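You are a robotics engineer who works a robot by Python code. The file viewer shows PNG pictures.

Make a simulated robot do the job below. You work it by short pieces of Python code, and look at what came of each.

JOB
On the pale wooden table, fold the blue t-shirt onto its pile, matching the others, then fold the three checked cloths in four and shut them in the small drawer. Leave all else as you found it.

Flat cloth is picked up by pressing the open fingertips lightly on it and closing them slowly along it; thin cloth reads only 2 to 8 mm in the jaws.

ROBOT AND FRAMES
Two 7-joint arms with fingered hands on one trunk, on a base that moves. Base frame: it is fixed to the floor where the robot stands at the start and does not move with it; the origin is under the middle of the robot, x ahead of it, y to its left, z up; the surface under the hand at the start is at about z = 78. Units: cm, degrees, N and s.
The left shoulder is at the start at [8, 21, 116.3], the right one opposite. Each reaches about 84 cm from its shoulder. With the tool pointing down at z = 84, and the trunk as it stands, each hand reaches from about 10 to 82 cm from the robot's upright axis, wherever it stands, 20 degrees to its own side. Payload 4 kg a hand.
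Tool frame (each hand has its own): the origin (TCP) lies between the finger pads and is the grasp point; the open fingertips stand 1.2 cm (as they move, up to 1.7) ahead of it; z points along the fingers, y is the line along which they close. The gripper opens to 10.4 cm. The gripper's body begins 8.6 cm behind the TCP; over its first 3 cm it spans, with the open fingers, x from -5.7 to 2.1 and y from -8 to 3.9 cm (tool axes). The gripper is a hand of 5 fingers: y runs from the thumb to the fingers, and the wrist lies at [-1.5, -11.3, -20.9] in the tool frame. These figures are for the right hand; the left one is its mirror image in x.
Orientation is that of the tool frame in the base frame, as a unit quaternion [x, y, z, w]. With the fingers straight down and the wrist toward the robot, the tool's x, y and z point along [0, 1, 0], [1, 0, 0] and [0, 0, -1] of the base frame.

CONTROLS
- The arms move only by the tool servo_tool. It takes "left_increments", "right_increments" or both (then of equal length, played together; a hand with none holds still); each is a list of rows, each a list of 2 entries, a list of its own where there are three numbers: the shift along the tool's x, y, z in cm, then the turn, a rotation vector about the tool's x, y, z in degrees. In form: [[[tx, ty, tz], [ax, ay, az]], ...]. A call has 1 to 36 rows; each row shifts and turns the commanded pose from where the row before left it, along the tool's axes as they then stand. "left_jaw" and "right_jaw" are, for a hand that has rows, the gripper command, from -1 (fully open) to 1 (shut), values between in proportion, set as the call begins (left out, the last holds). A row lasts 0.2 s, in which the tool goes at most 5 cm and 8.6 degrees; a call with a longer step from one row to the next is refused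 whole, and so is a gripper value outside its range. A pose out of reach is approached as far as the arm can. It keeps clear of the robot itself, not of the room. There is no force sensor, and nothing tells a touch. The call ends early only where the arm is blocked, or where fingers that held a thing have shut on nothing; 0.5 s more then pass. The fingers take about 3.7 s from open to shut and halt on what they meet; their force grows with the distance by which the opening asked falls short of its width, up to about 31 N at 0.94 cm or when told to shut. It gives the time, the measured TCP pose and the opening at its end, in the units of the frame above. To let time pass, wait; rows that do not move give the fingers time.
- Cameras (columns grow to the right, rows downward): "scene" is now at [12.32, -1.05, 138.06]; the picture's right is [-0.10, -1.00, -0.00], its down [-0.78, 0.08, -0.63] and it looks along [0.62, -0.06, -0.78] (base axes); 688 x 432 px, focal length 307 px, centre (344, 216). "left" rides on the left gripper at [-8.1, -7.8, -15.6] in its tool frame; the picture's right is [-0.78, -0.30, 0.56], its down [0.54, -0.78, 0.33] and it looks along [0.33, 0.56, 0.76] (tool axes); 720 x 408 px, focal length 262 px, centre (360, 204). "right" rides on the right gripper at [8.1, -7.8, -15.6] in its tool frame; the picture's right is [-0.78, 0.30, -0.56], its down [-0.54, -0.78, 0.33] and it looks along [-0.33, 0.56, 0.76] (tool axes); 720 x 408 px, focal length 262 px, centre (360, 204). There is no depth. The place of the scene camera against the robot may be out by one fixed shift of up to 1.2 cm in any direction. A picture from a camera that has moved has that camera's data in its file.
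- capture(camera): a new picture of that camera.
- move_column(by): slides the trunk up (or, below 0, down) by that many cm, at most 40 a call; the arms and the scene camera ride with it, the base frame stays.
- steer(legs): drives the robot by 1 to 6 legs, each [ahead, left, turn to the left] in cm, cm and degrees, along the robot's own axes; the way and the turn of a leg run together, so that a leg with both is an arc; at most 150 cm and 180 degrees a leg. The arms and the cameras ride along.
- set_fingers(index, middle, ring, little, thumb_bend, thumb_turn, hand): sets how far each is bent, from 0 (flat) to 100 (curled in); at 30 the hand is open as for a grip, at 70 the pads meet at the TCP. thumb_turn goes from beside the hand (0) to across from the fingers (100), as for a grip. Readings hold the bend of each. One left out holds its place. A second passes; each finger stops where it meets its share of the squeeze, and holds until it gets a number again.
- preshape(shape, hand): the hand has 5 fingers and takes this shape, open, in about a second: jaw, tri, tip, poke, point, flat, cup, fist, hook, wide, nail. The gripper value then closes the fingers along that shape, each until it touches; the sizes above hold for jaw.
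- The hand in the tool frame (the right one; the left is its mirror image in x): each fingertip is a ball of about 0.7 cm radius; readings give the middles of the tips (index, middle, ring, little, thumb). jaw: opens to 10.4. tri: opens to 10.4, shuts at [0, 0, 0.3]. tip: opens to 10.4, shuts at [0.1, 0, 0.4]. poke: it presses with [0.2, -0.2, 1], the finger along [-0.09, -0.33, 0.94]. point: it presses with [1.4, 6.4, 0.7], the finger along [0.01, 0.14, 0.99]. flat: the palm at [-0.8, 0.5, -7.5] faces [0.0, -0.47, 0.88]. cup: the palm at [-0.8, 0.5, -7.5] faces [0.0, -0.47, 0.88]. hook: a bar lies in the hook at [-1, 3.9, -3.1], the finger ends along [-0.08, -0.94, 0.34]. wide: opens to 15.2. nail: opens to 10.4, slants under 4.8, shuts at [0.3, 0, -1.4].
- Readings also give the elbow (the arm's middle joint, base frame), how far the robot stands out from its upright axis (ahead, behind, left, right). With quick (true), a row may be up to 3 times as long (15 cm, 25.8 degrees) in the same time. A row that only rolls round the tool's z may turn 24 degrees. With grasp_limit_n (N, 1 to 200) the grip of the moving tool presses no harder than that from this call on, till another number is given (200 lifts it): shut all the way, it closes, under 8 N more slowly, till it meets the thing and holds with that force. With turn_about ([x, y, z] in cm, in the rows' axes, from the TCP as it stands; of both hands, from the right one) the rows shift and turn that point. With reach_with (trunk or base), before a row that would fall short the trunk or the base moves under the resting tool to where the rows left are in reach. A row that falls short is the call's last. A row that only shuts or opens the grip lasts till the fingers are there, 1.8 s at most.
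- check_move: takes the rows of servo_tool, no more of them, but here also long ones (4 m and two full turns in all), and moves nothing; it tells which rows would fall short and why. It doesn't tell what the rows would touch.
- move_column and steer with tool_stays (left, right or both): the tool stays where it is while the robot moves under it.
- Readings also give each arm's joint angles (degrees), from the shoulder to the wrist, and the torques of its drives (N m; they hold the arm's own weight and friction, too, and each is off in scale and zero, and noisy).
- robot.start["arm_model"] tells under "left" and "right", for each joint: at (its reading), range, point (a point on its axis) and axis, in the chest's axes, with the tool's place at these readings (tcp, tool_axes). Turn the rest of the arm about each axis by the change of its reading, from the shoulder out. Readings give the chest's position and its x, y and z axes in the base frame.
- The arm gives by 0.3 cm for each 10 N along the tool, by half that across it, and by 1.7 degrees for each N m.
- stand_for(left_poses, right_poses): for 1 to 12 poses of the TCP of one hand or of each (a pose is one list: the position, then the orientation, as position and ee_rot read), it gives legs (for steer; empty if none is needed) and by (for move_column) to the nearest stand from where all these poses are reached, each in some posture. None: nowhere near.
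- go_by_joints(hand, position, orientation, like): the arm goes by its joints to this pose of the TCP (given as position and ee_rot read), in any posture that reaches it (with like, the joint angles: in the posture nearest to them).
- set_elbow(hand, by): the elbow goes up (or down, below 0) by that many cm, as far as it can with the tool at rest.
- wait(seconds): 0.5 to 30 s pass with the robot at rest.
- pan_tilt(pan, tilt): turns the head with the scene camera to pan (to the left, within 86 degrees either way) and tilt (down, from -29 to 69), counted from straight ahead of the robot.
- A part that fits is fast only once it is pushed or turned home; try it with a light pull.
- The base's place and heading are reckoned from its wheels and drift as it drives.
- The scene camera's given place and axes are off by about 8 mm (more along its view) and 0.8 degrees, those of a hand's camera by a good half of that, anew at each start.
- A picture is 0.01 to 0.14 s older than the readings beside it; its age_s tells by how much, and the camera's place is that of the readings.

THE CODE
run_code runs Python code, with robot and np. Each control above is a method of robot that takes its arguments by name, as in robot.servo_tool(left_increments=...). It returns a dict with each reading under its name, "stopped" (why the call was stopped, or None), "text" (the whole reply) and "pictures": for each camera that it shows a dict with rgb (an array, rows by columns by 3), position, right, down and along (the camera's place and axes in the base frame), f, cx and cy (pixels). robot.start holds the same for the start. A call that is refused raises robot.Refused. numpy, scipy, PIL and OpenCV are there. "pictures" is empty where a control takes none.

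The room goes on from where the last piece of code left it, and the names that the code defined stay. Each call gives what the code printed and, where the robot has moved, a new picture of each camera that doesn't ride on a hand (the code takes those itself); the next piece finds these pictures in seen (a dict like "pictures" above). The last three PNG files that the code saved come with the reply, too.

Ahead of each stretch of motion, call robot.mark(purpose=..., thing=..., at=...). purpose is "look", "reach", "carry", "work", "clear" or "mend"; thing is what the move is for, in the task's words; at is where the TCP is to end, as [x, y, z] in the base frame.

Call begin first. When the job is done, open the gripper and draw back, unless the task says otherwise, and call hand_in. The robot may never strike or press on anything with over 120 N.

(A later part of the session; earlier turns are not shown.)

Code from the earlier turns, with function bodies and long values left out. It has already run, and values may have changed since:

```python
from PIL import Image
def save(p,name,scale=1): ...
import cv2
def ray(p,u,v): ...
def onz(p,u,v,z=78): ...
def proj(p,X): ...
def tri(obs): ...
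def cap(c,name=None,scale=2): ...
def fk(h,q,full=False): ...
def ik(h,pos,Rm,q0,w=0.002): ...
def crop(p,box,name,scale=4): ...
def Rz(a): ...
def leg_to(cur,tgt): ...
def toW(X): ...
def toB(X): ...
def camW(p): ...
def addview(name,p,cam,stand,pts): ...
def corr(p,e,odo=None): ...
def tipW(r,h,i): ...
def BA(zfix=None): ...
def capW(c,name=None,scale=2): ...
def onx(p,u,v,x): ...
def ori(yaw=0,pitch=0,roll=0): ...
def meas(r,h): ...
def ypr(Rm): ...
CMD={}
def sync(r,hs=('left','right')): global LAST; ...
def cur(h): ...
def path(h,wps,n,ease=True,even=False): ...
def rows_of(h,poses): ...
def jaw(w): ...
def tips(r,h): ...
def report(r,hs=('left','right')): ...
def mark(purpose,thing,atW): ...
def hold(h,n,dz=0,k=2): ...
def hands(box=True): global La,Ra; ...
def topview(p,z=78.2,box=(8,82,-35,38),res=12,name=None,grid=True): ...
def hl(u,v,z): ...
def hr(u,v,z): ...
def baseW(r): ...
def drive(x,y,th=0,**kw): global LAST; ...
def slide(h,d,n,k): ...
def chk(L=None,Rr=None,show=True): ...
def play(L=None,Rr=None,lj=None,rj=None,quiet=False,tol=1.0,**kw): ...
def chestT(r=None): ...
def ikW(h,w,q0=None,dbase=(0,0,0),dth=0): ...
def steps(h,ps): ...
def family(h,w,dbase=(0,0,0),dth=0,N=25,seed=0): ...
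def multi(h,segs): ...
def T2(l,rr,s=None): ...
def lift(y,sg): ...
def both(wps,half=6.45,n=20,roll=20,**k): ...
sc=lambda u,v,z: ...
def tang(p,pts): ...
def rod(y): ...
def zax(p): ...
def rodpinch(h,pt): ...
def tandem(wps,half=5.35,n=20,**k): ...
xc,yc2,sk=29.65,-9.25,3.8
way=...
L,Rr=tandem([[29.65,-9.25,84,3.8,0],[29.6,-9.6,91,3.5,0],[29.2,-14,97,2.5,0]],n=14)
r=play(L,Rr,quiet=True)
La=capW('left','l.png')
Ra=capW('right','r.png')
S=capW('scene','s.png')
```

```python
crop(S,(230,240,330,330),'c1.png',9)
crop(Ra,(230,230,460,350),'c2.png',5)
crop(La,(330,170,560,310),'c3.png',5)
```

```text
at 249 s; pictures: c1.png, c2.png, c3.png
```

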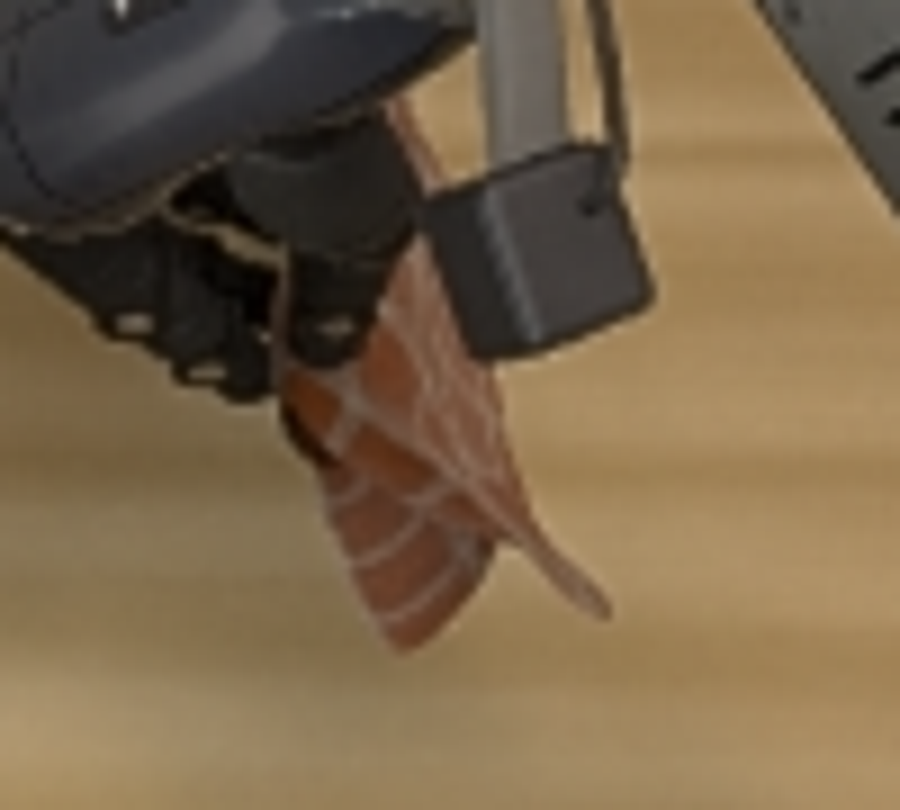

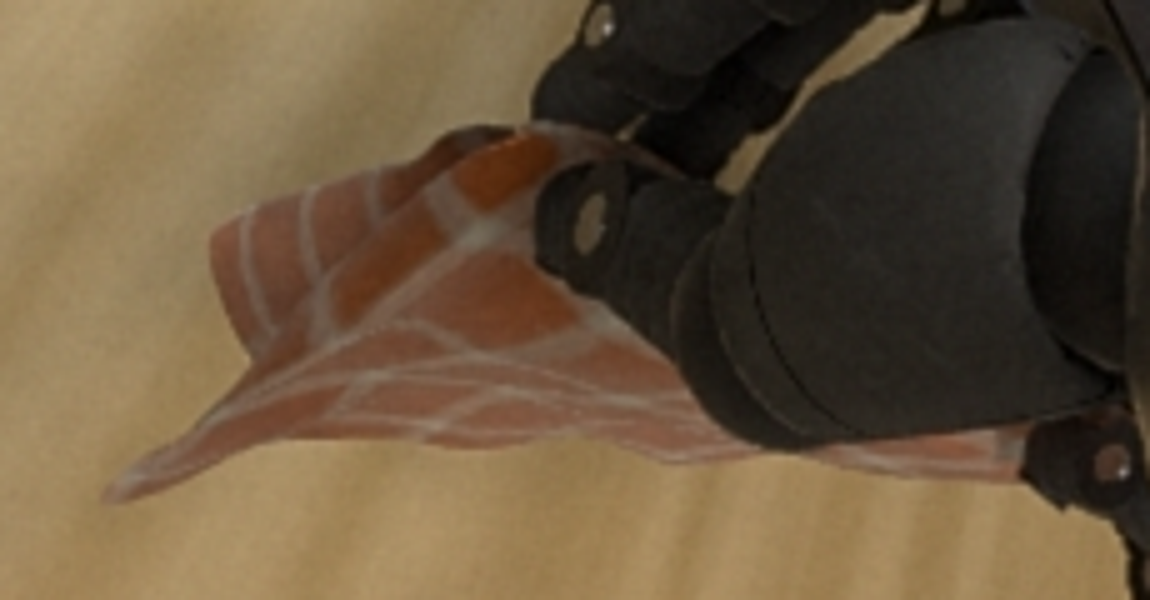

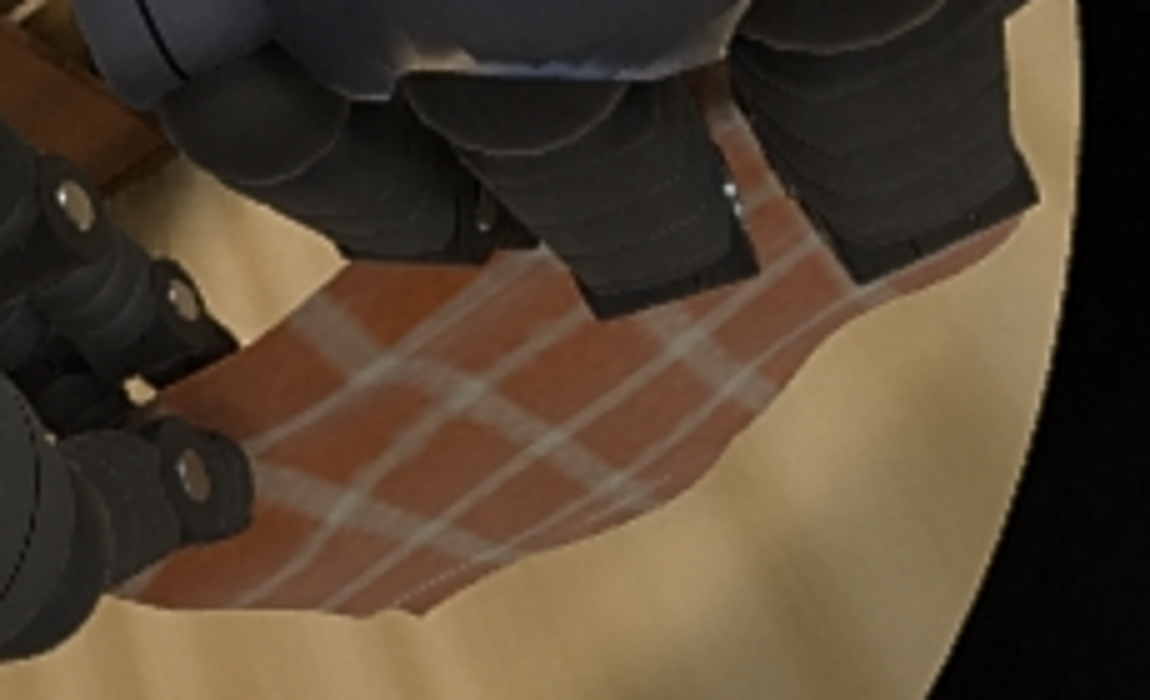

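```python
print(tri([(S,230+608/9,240+616/9),(Ra,230+105/5,230+498/5)]))
print(tri([(S,230+402/9,240+652/9),(Ra,230+210/5,230+243/5)]))
wp=[[28.6,-24,101.5,1,0],[28.3,-33.5,101.5,0,0],[28.3,-36.5,96,0,0],[28.3,-38.5,91,0,0]]
L,Rr=tandem(wp,n=18); print(steps('left',L),steps('right',Rr),chk(L,Rr))
```

```text
(array([ 22.6 , -20.07,  85.17]), [array([-0.8 ,  0.45]), array([-0.06,  2.29])])
(array([ 21.95, -15.3 ,  84.93]), [array([-0.64, -0.03]), array([-0.71,  1.23])])
every row is in reach
(np.float64(2.7), np.float64(0.3)) (np.float64(2.7), np.float64(0.3)) True
at 250 s; pictures: scene
```

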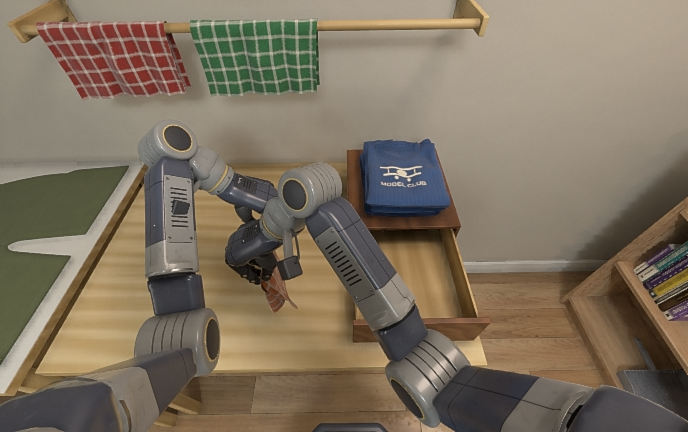

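```python
mark('carry','orange checked cloth',[28.4,-48.5,82.4])
wp=[[28.8,-24,97,1,0],[28.5,-33,95,0,0],[28.4,-40,90.5,0,0],[28.4,-45,85,0,0],[28.4,-48.5,82.4,0,0]]
L,Rr=tandem(wp,n=26); print(steps('left',L),steps('right',Rr))
r=play(L,Rr,quiet=True); report(r)
La=capW('left','l.png');Ra=capW('right','r.png');S=capW('scene','s.png')
```

```text
(np.float64(2.1), np.float64(0.3)) (np.float64(2.1), np.float64(0.3))
t 255.9 stopped None
left [ 33.7  -48.45  82.34] [-90.18  -0.     0.  ] dev [-0.05  0.05 -0.06] w 0.0 bend [67.0, 71.0, 72.0, 72.0, 70.0, 100.0] 
   q [-28.7, 47.8, -9.8, 36.4, 40.5, -64.8, -64.9] tq [0.59, 14.67, 0.87, 5.92, 0.34, 0.93, -0.15] elb [ 10.42 -19.75 104.6 ] 
   tipz [81.81 81.82 82.39 83.58 81.94]
right [ 22.98 -48.41  82.37] [90.03 -0.11  0.04] dev [-0.07  0.09 -0.03] w 0.0 bend [70.0, 71.0, 72.0, 72.0, 68.0, 100.0] 
   q [1.5, 11.9, 14.0, 88.1, 34.3, -107.0, -97.0] tq [0.48, 5.99, 0.3, 7.05, 0.52, -0.44, 0.07] elb [ -3.95 -51.62  96.5 ] 
   tipz [81.89 81.86 82.24 83.51 82.02]
at 256 s; pictures: scene, l.png, r.png, s.png
```

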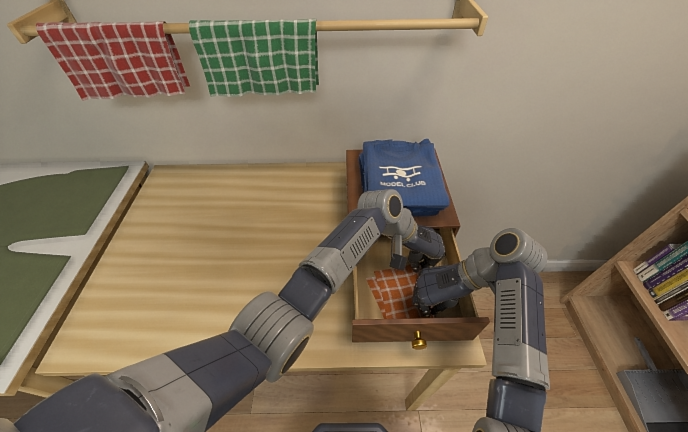

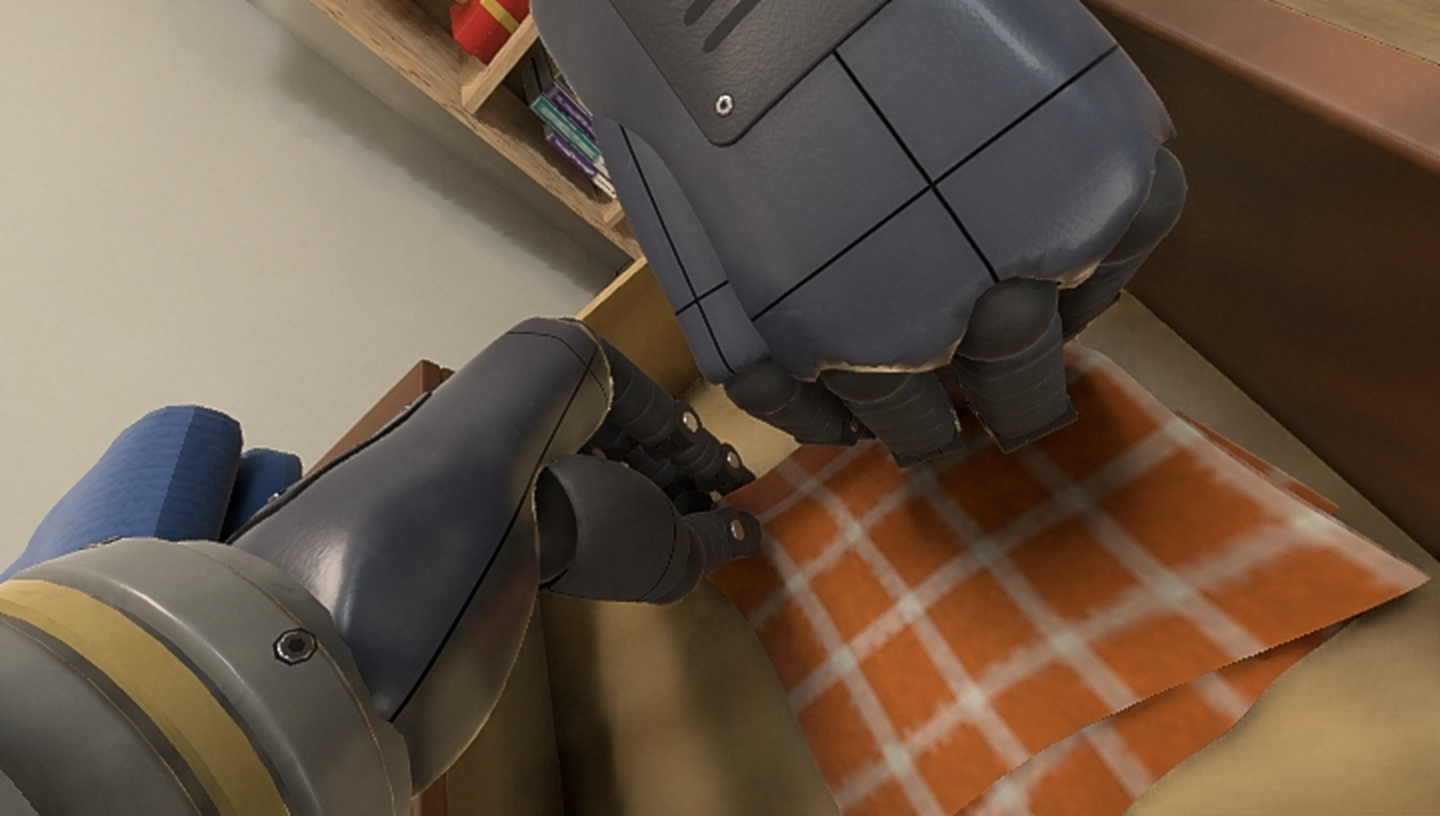

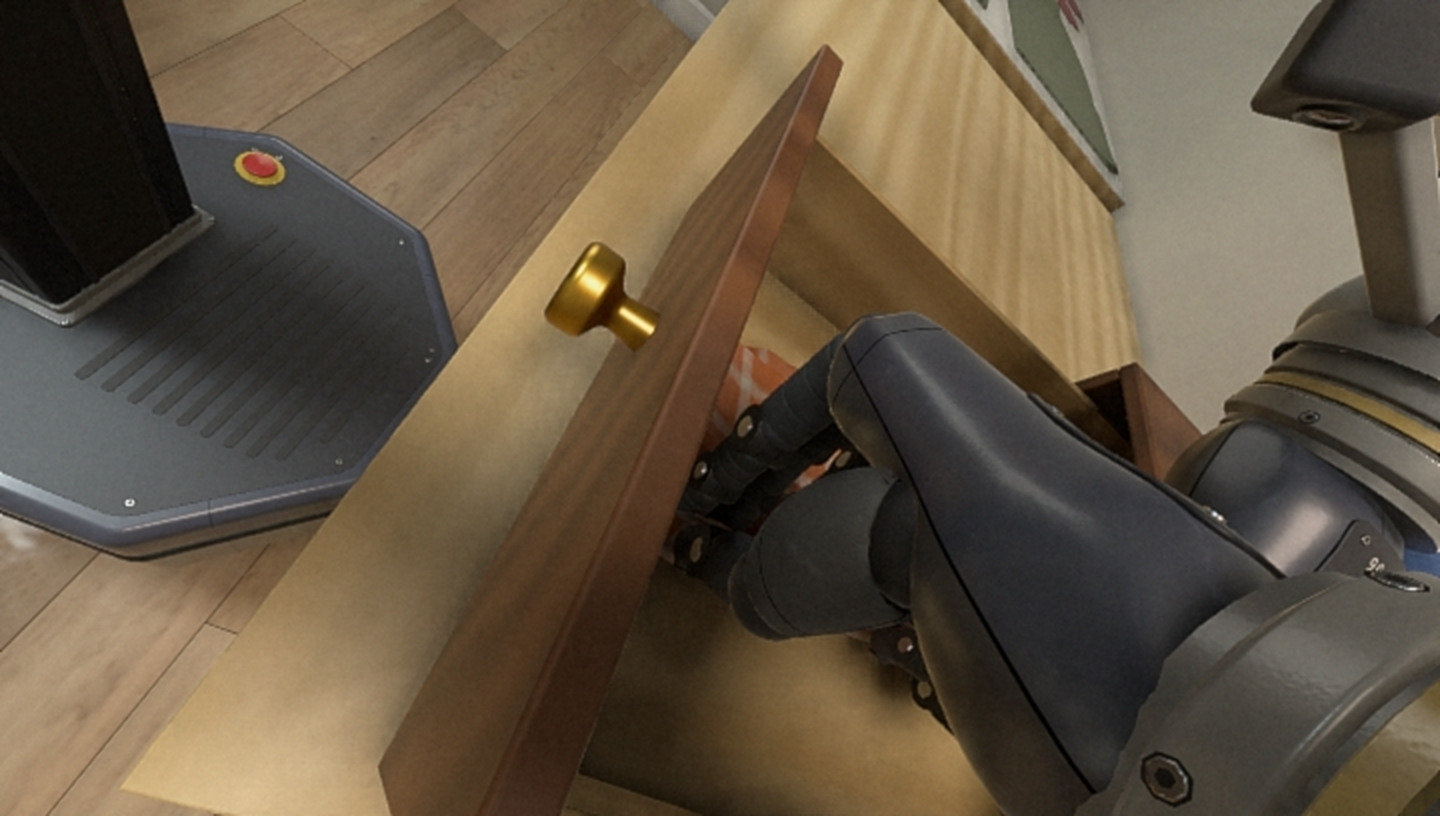

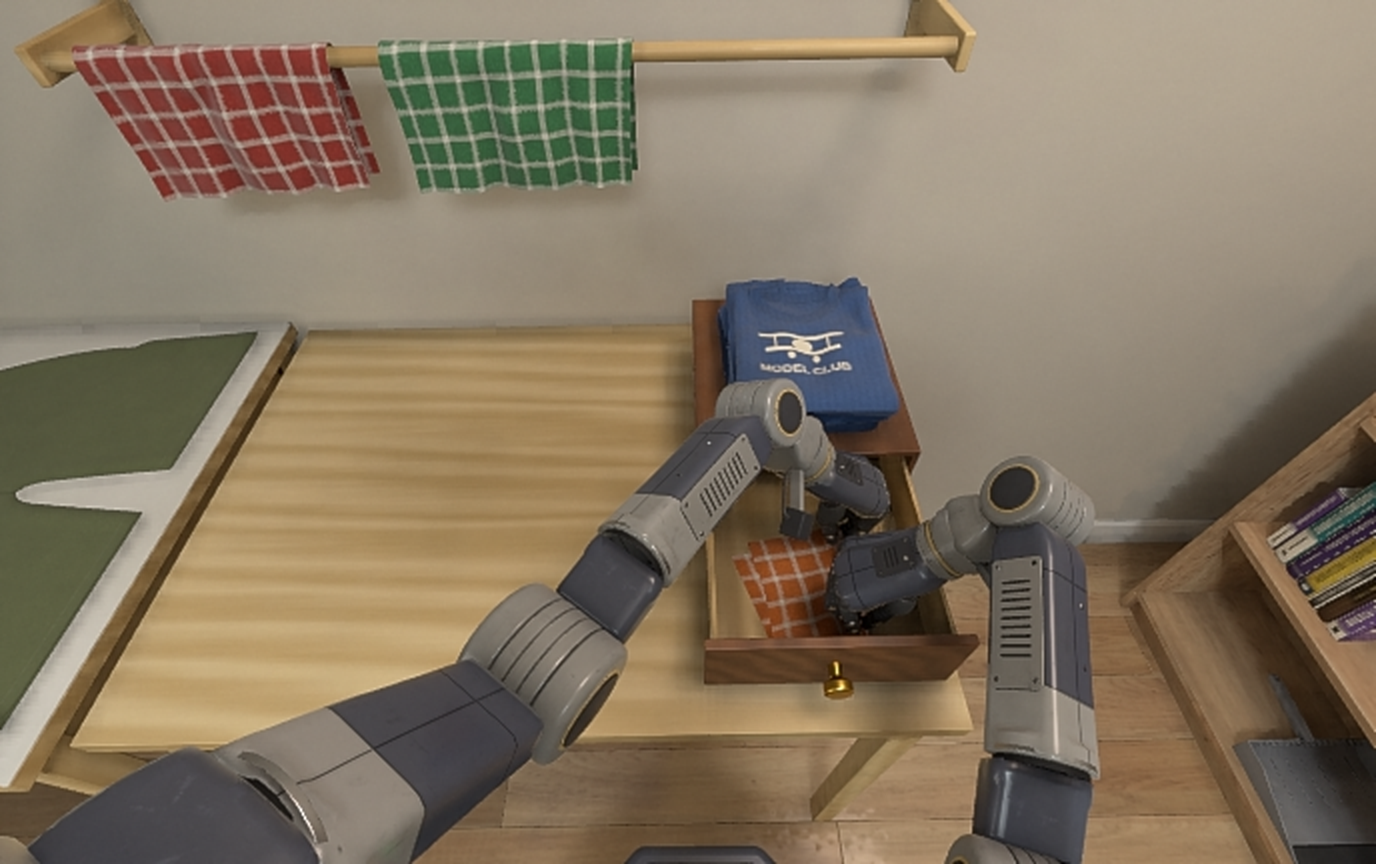

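```python
topview(La,80.4,(17,43,-58,-31),30,'t1.png'); topview(S,80.4,(17,43,-58,-31),30,'t2.png')
crop(S,(355,255,445,325),'c1.png',11)
```

```text
at 256 s; pictures: t1.png, t2.png, c1.png
```

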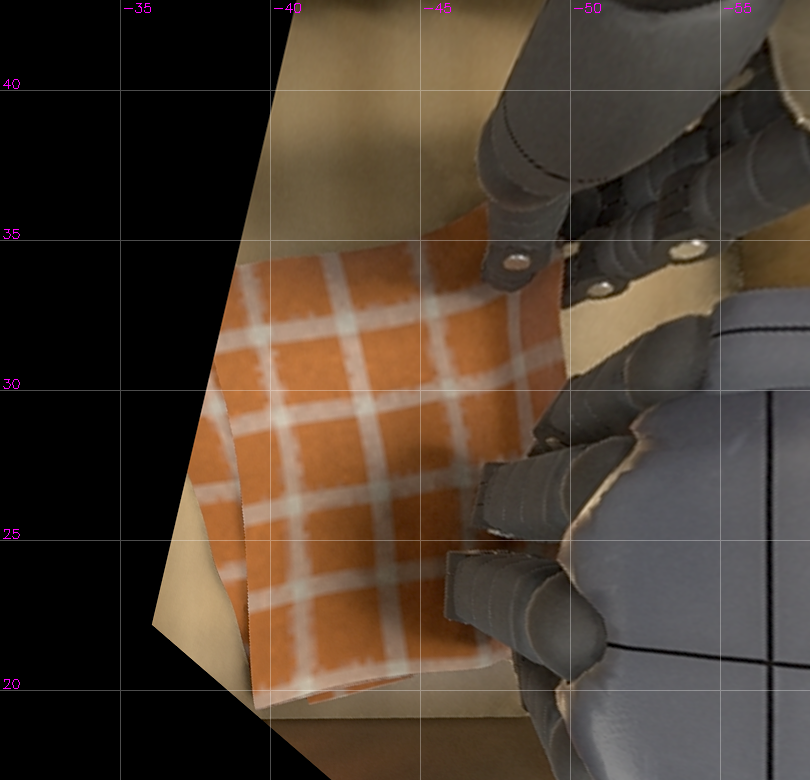

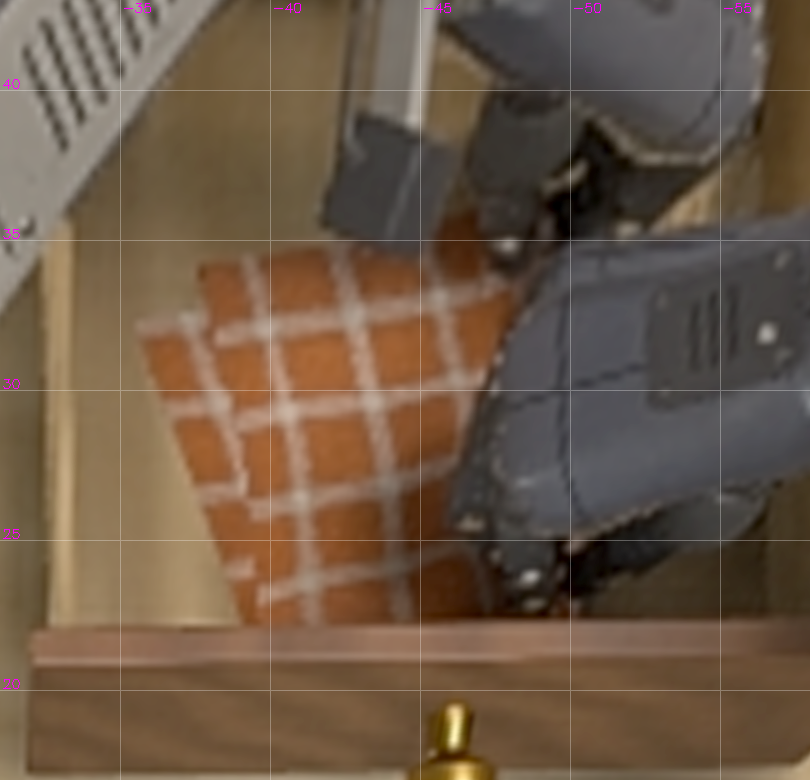

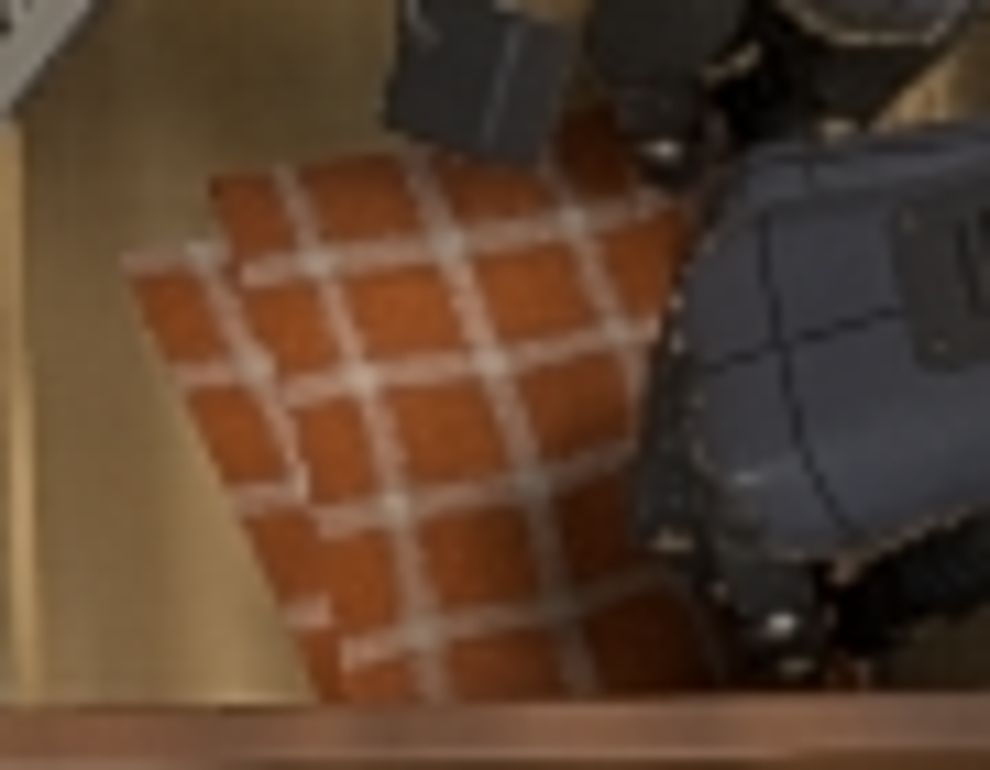

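```python
import os,time
for f in sorted([f for f in os.listdir('.') if f.endswith('.png')],key=os.path.getmtime): print(f,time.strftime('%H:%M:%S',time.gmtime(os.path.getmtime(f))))
print(os.getcwd())
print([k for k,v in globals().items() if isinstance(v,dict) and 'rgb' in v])
def frontview(p,x=63.7,box=(-30,34,106,130),res=20,name=None):
    y0,y1,z0,z1=box
    zs=z1-(np.arange(int((z1-z0)*res))+.5)/res; ys=y1-(np.arange(int((y1-y0)*res))+.5)/res
    Z,Y=np.meshgrid(zs,ys,indexing='ij')
    Pw=np.stack([np.full_like(Z,x),Y,Z],-1)
    uv=proj(p,Pw)-0.5
    im=cv2.remap(np.ascontiguousarray(p['rgb']),uv[...,0].astype(np.float32),uv[...,1].astype(np.float32),cv2.INTER_CUBIC)
    im=(255*(im/255.)**0.75).astype(np.uint8); ov=im.copy()
    for z in range(int(np.ceil(z0/5)*5),int(z1)+1,5):
        v=int(round((z1-z)*res)); cv2.line(ov,(0,v),(im.shape[1],v),(0,0,255),1); cv2.putText(im,str(z),(2,v-2),0,0.45,(255,0,255),1)
    for y in range(int(np.ceil(y0/5)*5),int(y1)+1,5):
        u=int(round((y1-y)*res)); cv2.line(ov,(u,0),(u,im.shape[0]),(0,0,255),1); cv2.putText(im,str(y),(u+2,12),0,0.45,(255,0,255),1)
    im=cv2.addWeighted(ov,0.25,im,0.75,0)
    if name: Image.fromarray(im).save(name)
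    return im
frontview(S,name='f.png',res=22);
```

```text
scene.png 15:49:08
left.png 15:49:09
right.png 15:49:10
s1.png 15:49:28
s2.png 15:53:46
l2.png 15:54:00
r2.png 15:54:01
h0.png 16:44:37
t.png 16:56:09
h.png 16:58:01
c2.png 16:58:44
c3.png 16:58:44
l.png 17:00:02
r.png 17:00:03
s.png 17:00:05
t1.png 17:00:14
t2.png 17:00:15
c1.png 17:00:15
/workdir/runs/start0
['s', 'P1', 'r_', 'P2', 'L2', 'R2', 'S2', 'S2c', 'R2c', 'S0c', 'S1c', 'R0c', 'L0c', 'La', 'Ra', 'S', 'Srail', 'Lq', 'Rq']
at 256 s; pictures: f.png
```

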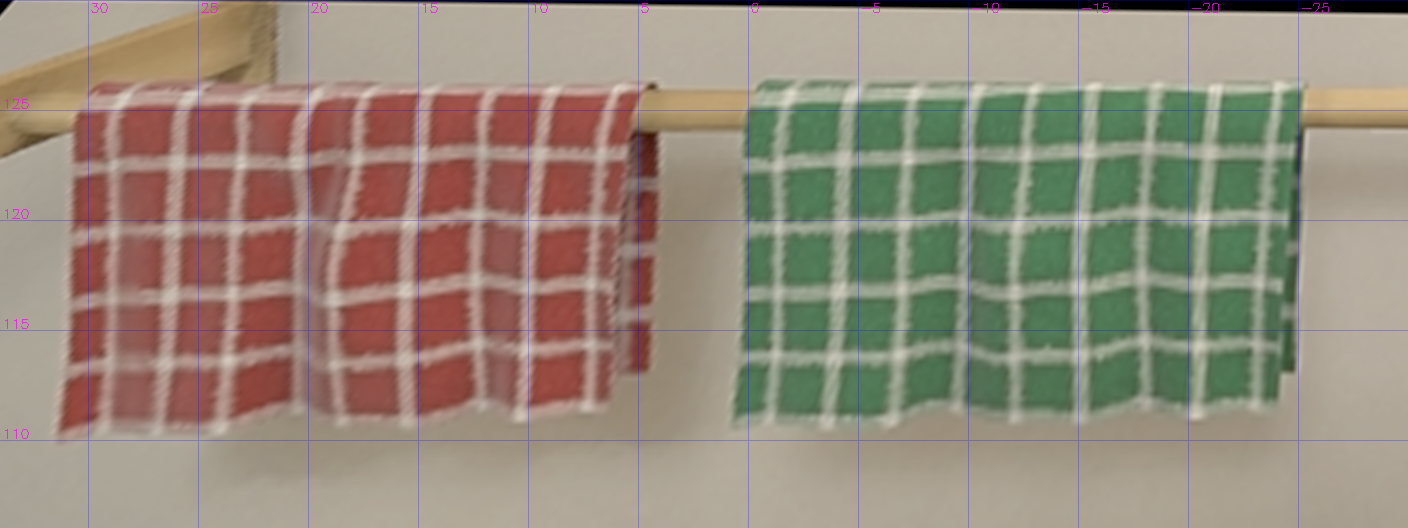

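View /workdir/runs/start0/t.png

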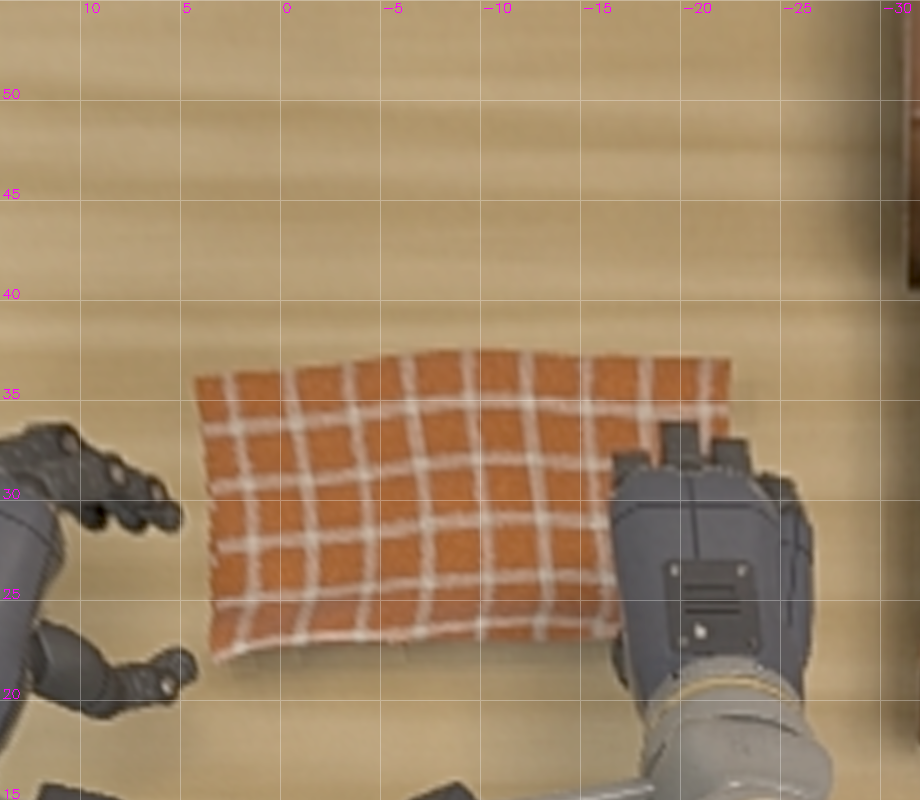

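```python
im=Image.open('h.png'); 
a=im.crop((420,560,720,774)).resize((900,642),Image.BICUBIC); b=im.crop((60,20,400,420)).resize((546,642),Image.BICUBIC)
o=Image.new('RGB',(1446,642)); o.paste(a,(0,0)); o.paste(b,(900,0)); o.save('c1.png')
crop(La,(330,150,720,408),'c2.png',4)
```

```text
at 256 s; pictures: c1.png, c2.png
```

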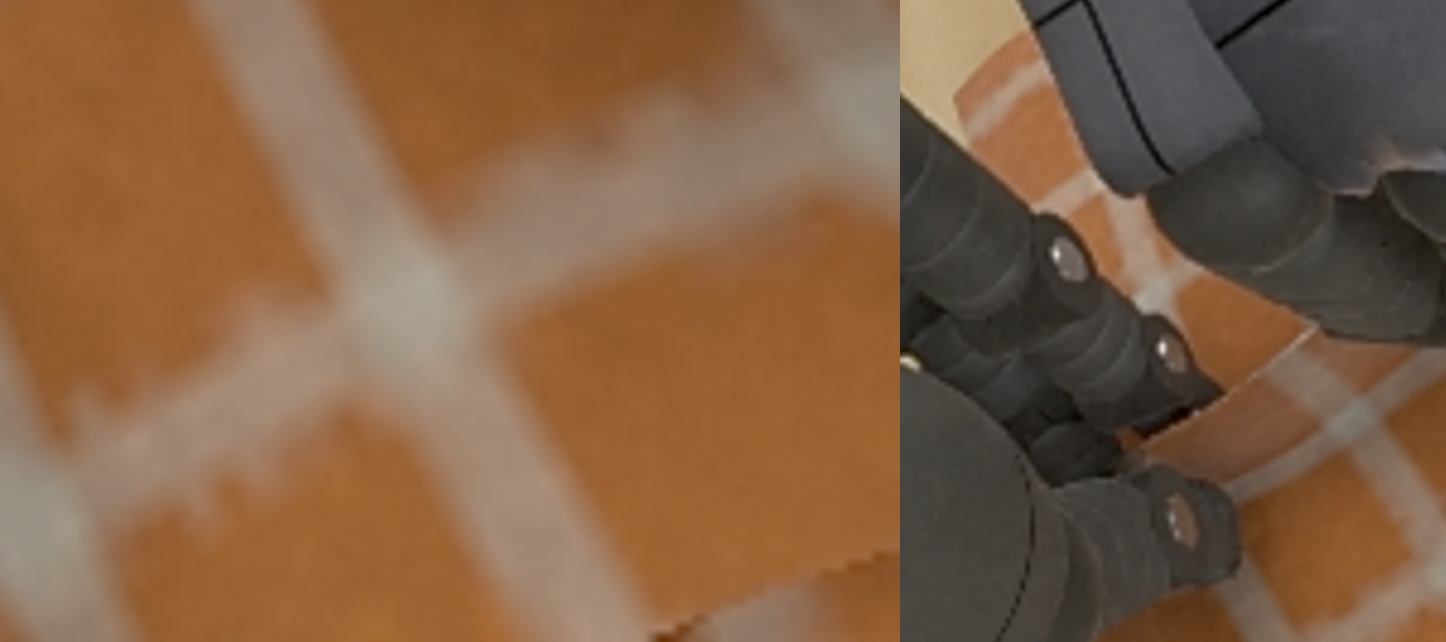

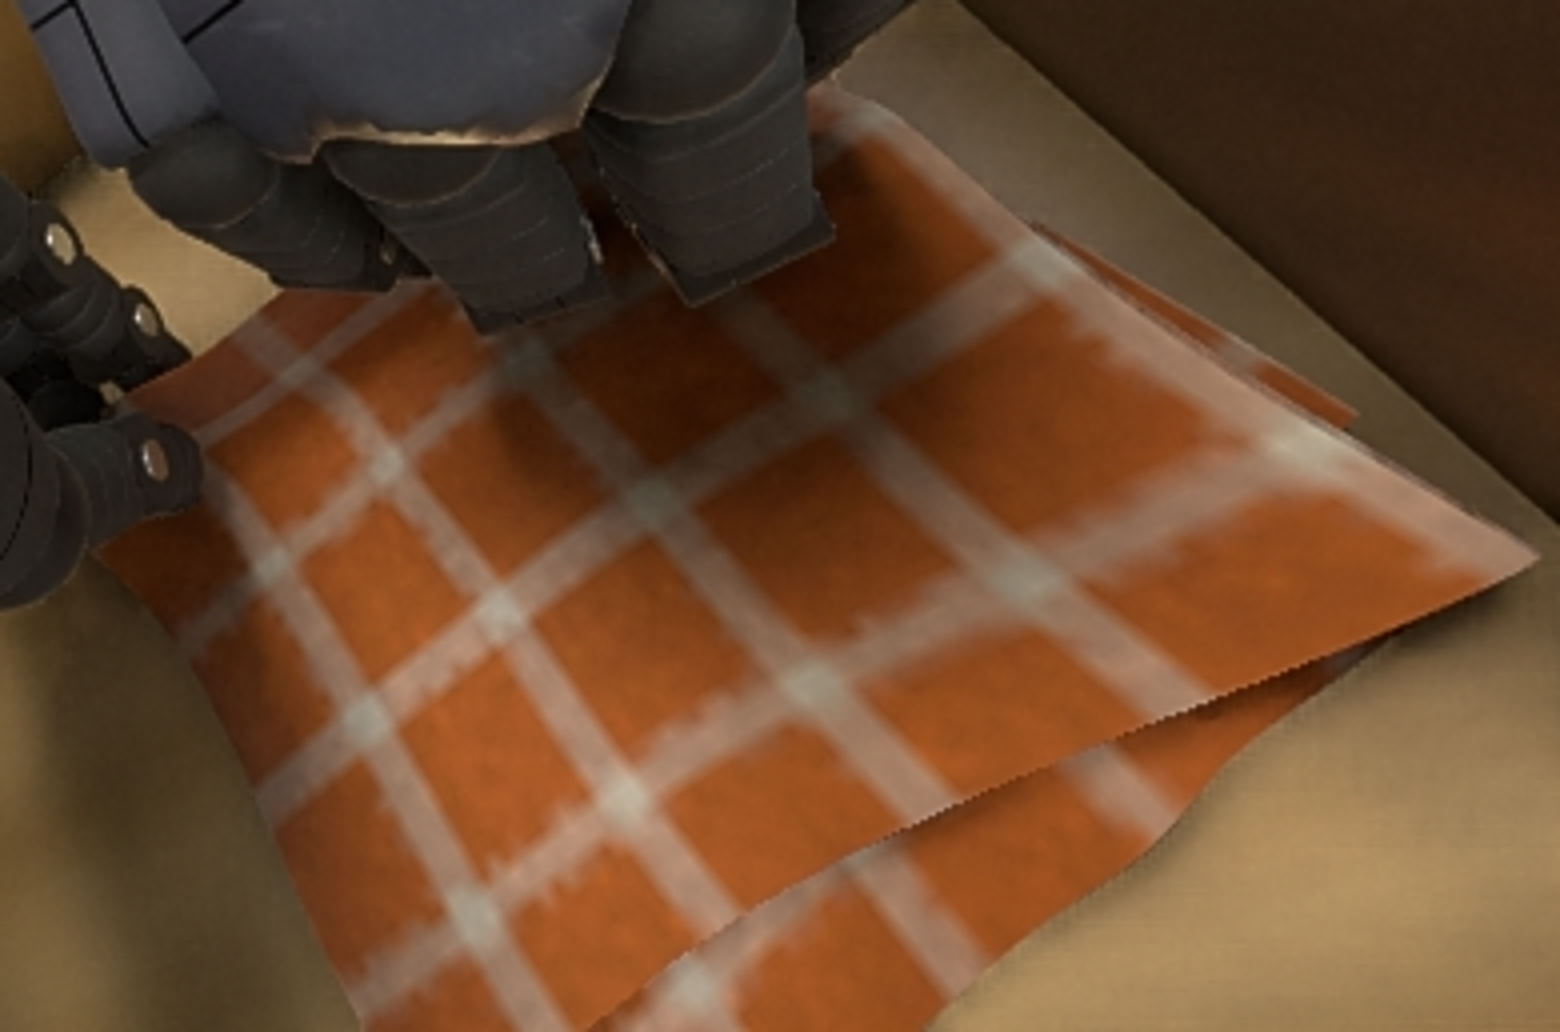

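```python
La0,S0_=La,S
mark('carry','orange checked cloth',[28.4,-50.4,83.2])
L,Rr=tandem([[28.6,-50.4,83.2,7,-12]],n=7); print(steps('left',L),steps('right',Rr))
r=play(L,Rr,quiet=True); report(r)
La=capW('left','l.png');Ra=capW('right');S=capW('scene')
a=topview(La,80.4,(17,43,-58,-31),26); b=topview(S,80.4,(17,43,-58,-31),26); Image.fromarray(np.hstack([a,b])).save('t1.png')
Image.fromarray(Ra['rgb']).resize((1440,816),Image.BICUBIC).save('r.png')
```

```text
(np.float64(0.3), np.float64(2.7)) (np.float64(0.5), np.float64(2.7))
t 257.8 stopped None
left [ 33.89 -49.76  83.17] [-82.91  12.13   0.  ] dev [-0.02 -0.01 -0.03] w 0.0 bend [67.0, 71.0, 72.0, 72.0, 70.0, 100.0] 
   q [-28.1, 40.2, -4.8, 44.9, 47.1, -58.0, -66.3] tq [0.47, 13.4, 1.08, 6.04, 0.61, 0.92, -0.08] elb [  7.73 -18.29 102.  ] 
   tipz [82.77 82.72 83.21 84.4  82.6 ]
right [ 23.23 -50.99  83.22] [ 96.83 -12.13  -0.03] dev [-0.06  0.07  0.02] w 0.0 bend [70.0, 71.0, 72.0, 72.0, 68.0, 100.0] 
   q [1.2, 14.2, 9.5, 90.7, 22.9, -110.6, -100.2] tq [0.87, 5.59, 0.43, 7.08, 0.33, -0.33, 0.02] elb [ -2.74 -51.72  96.6 ] 
   tipz [82.69 82.67 83.08 84.3  83.2 ]
at 258 s; pictures: scene, l.png, t1.png, r.png
```

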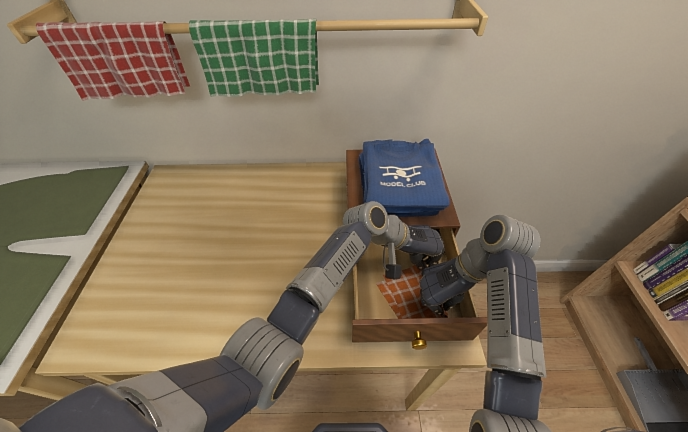

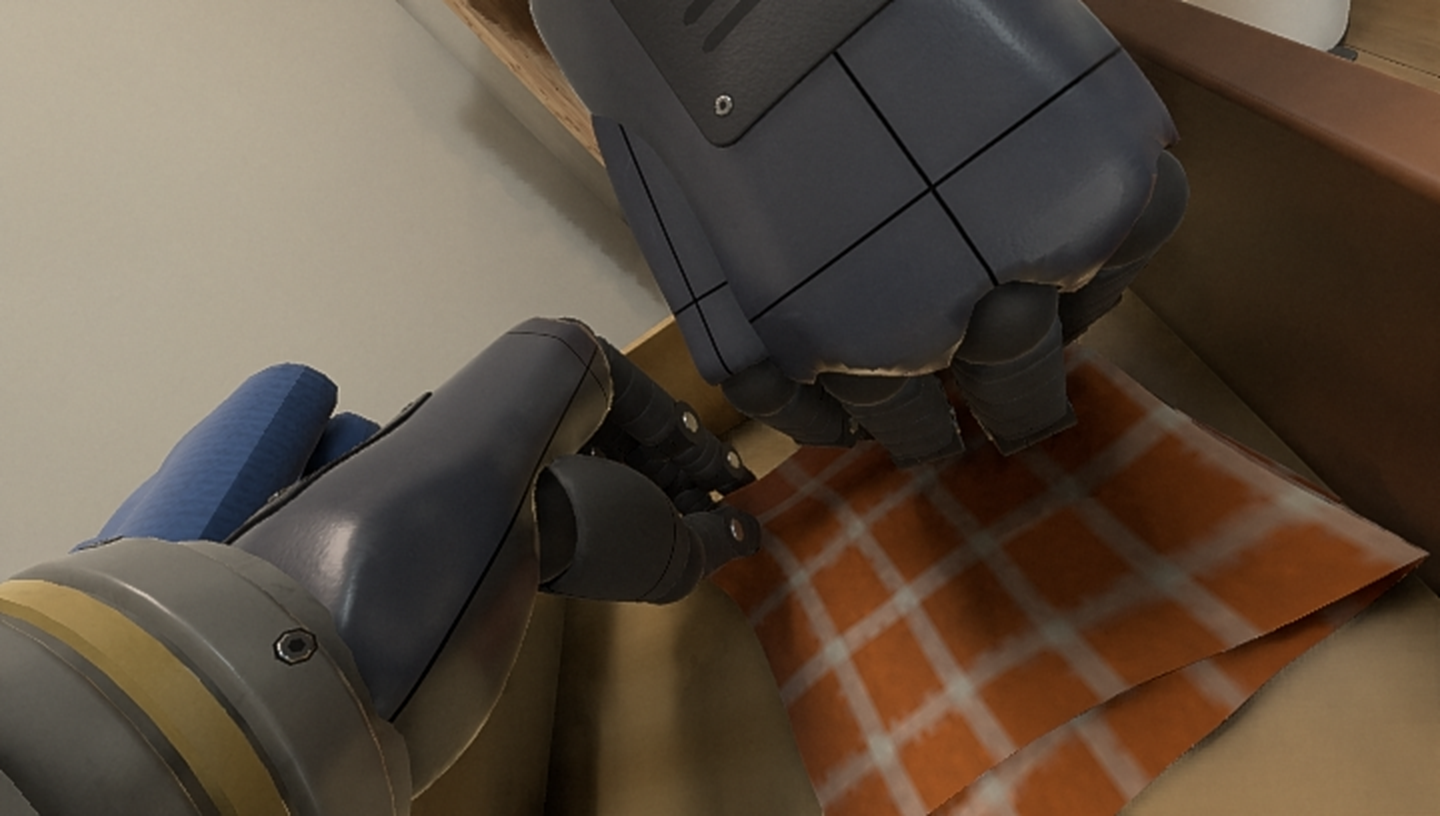

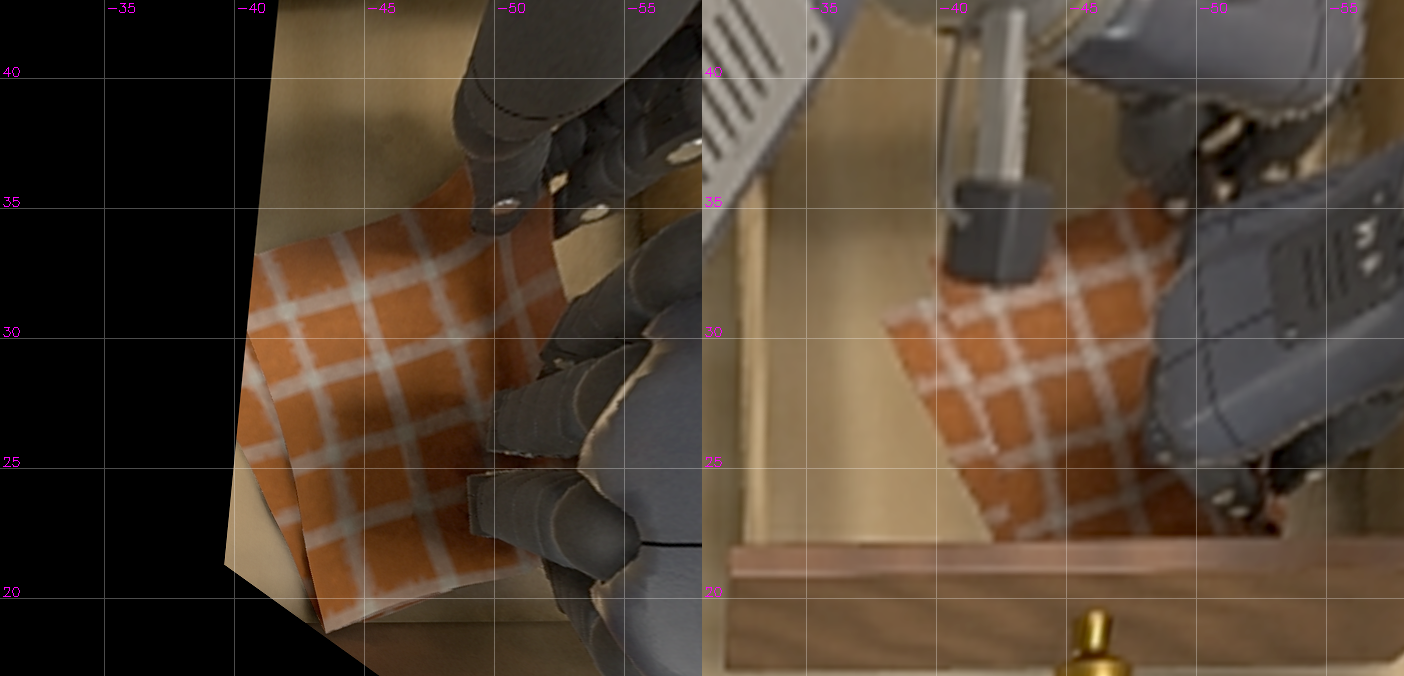

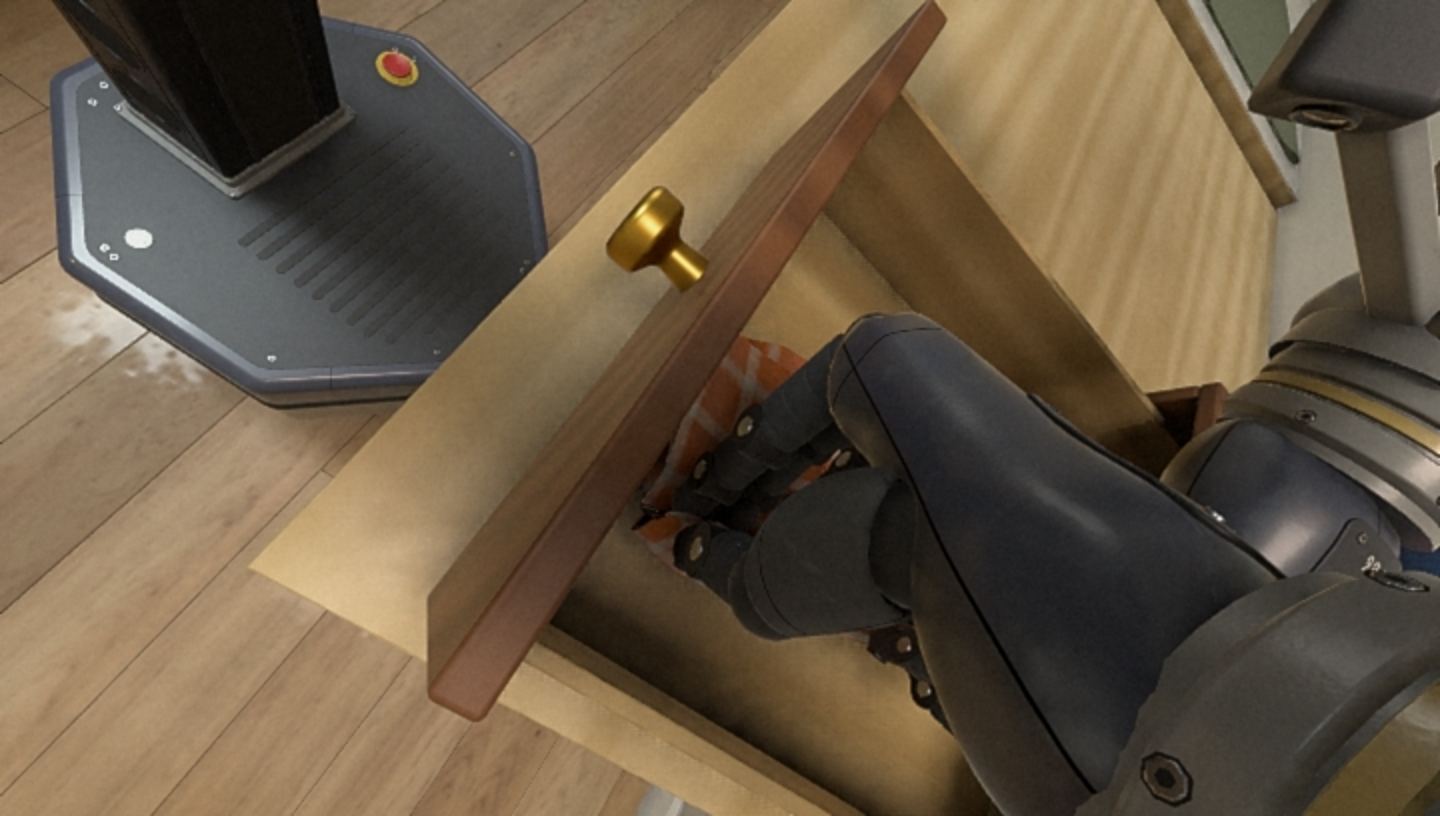

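```python
mark('carry','orange checked cloth',[29.0,-49.2,82.7])
L,Rr=tandem([[29.0,-49.2,82.7,-8,-12]],n=6)
r=play(L,Rr,quiet=True); report(r)
La=capW('left','l.png');Ra=capW('right');S=capW('scene')
a=topview(La,80.4,(17,43,-58,-31),26); b=topview(S,80.4,(17,43,-58,-31),26); Image.fromarray(np.hstack([a,b])).save('t1.png')
Image.fromarray(Ra['rgb']).resize((1440,816),Image.BICUBIC).save('r.png')
```

```text
t 259.4 stopped None
left [ 34.29 -49.91  82.68] [-97.82  11.93  -0.06] dev [-0.01  0.03 -0.02] w 0.0 bend [67.0, 71.0, 72.0, 72.0, 70.0, 100.0] 
   q [-27.3, 52.1, -4.3, 24.1, 54.3, -64.9, -86.7] tq [0.1, 15.44, 0.82, 6.39, 0.65, 0.78, -0.06] elb [ 11.88 -20.18 106.2 ] 
   tipz [82.28 82.23 82.72 83.91 82.08]
right [ 23.67 -48.37  82.78] [ 81.91 -12.09  -0.16] dev [-0.03  0.09  0.08] w 0.0 bend [70.0, 71.0, 72.0, 72.0, 68.0, 100.0] 
   q [-2.9, 11.0, 9.7, 93.5, 23.6, -102.4, -83.3] tq [0.81, 4.85, 0.35, 7.18, 0.53, -0.32, -0.02] elb [ -4.47 -51.45  96.4 ] 
   tipz [82.25 82.23 82.65 83.87 82.63]
at 259 s; pictures: scene, l.png, t1.png, r.png
```

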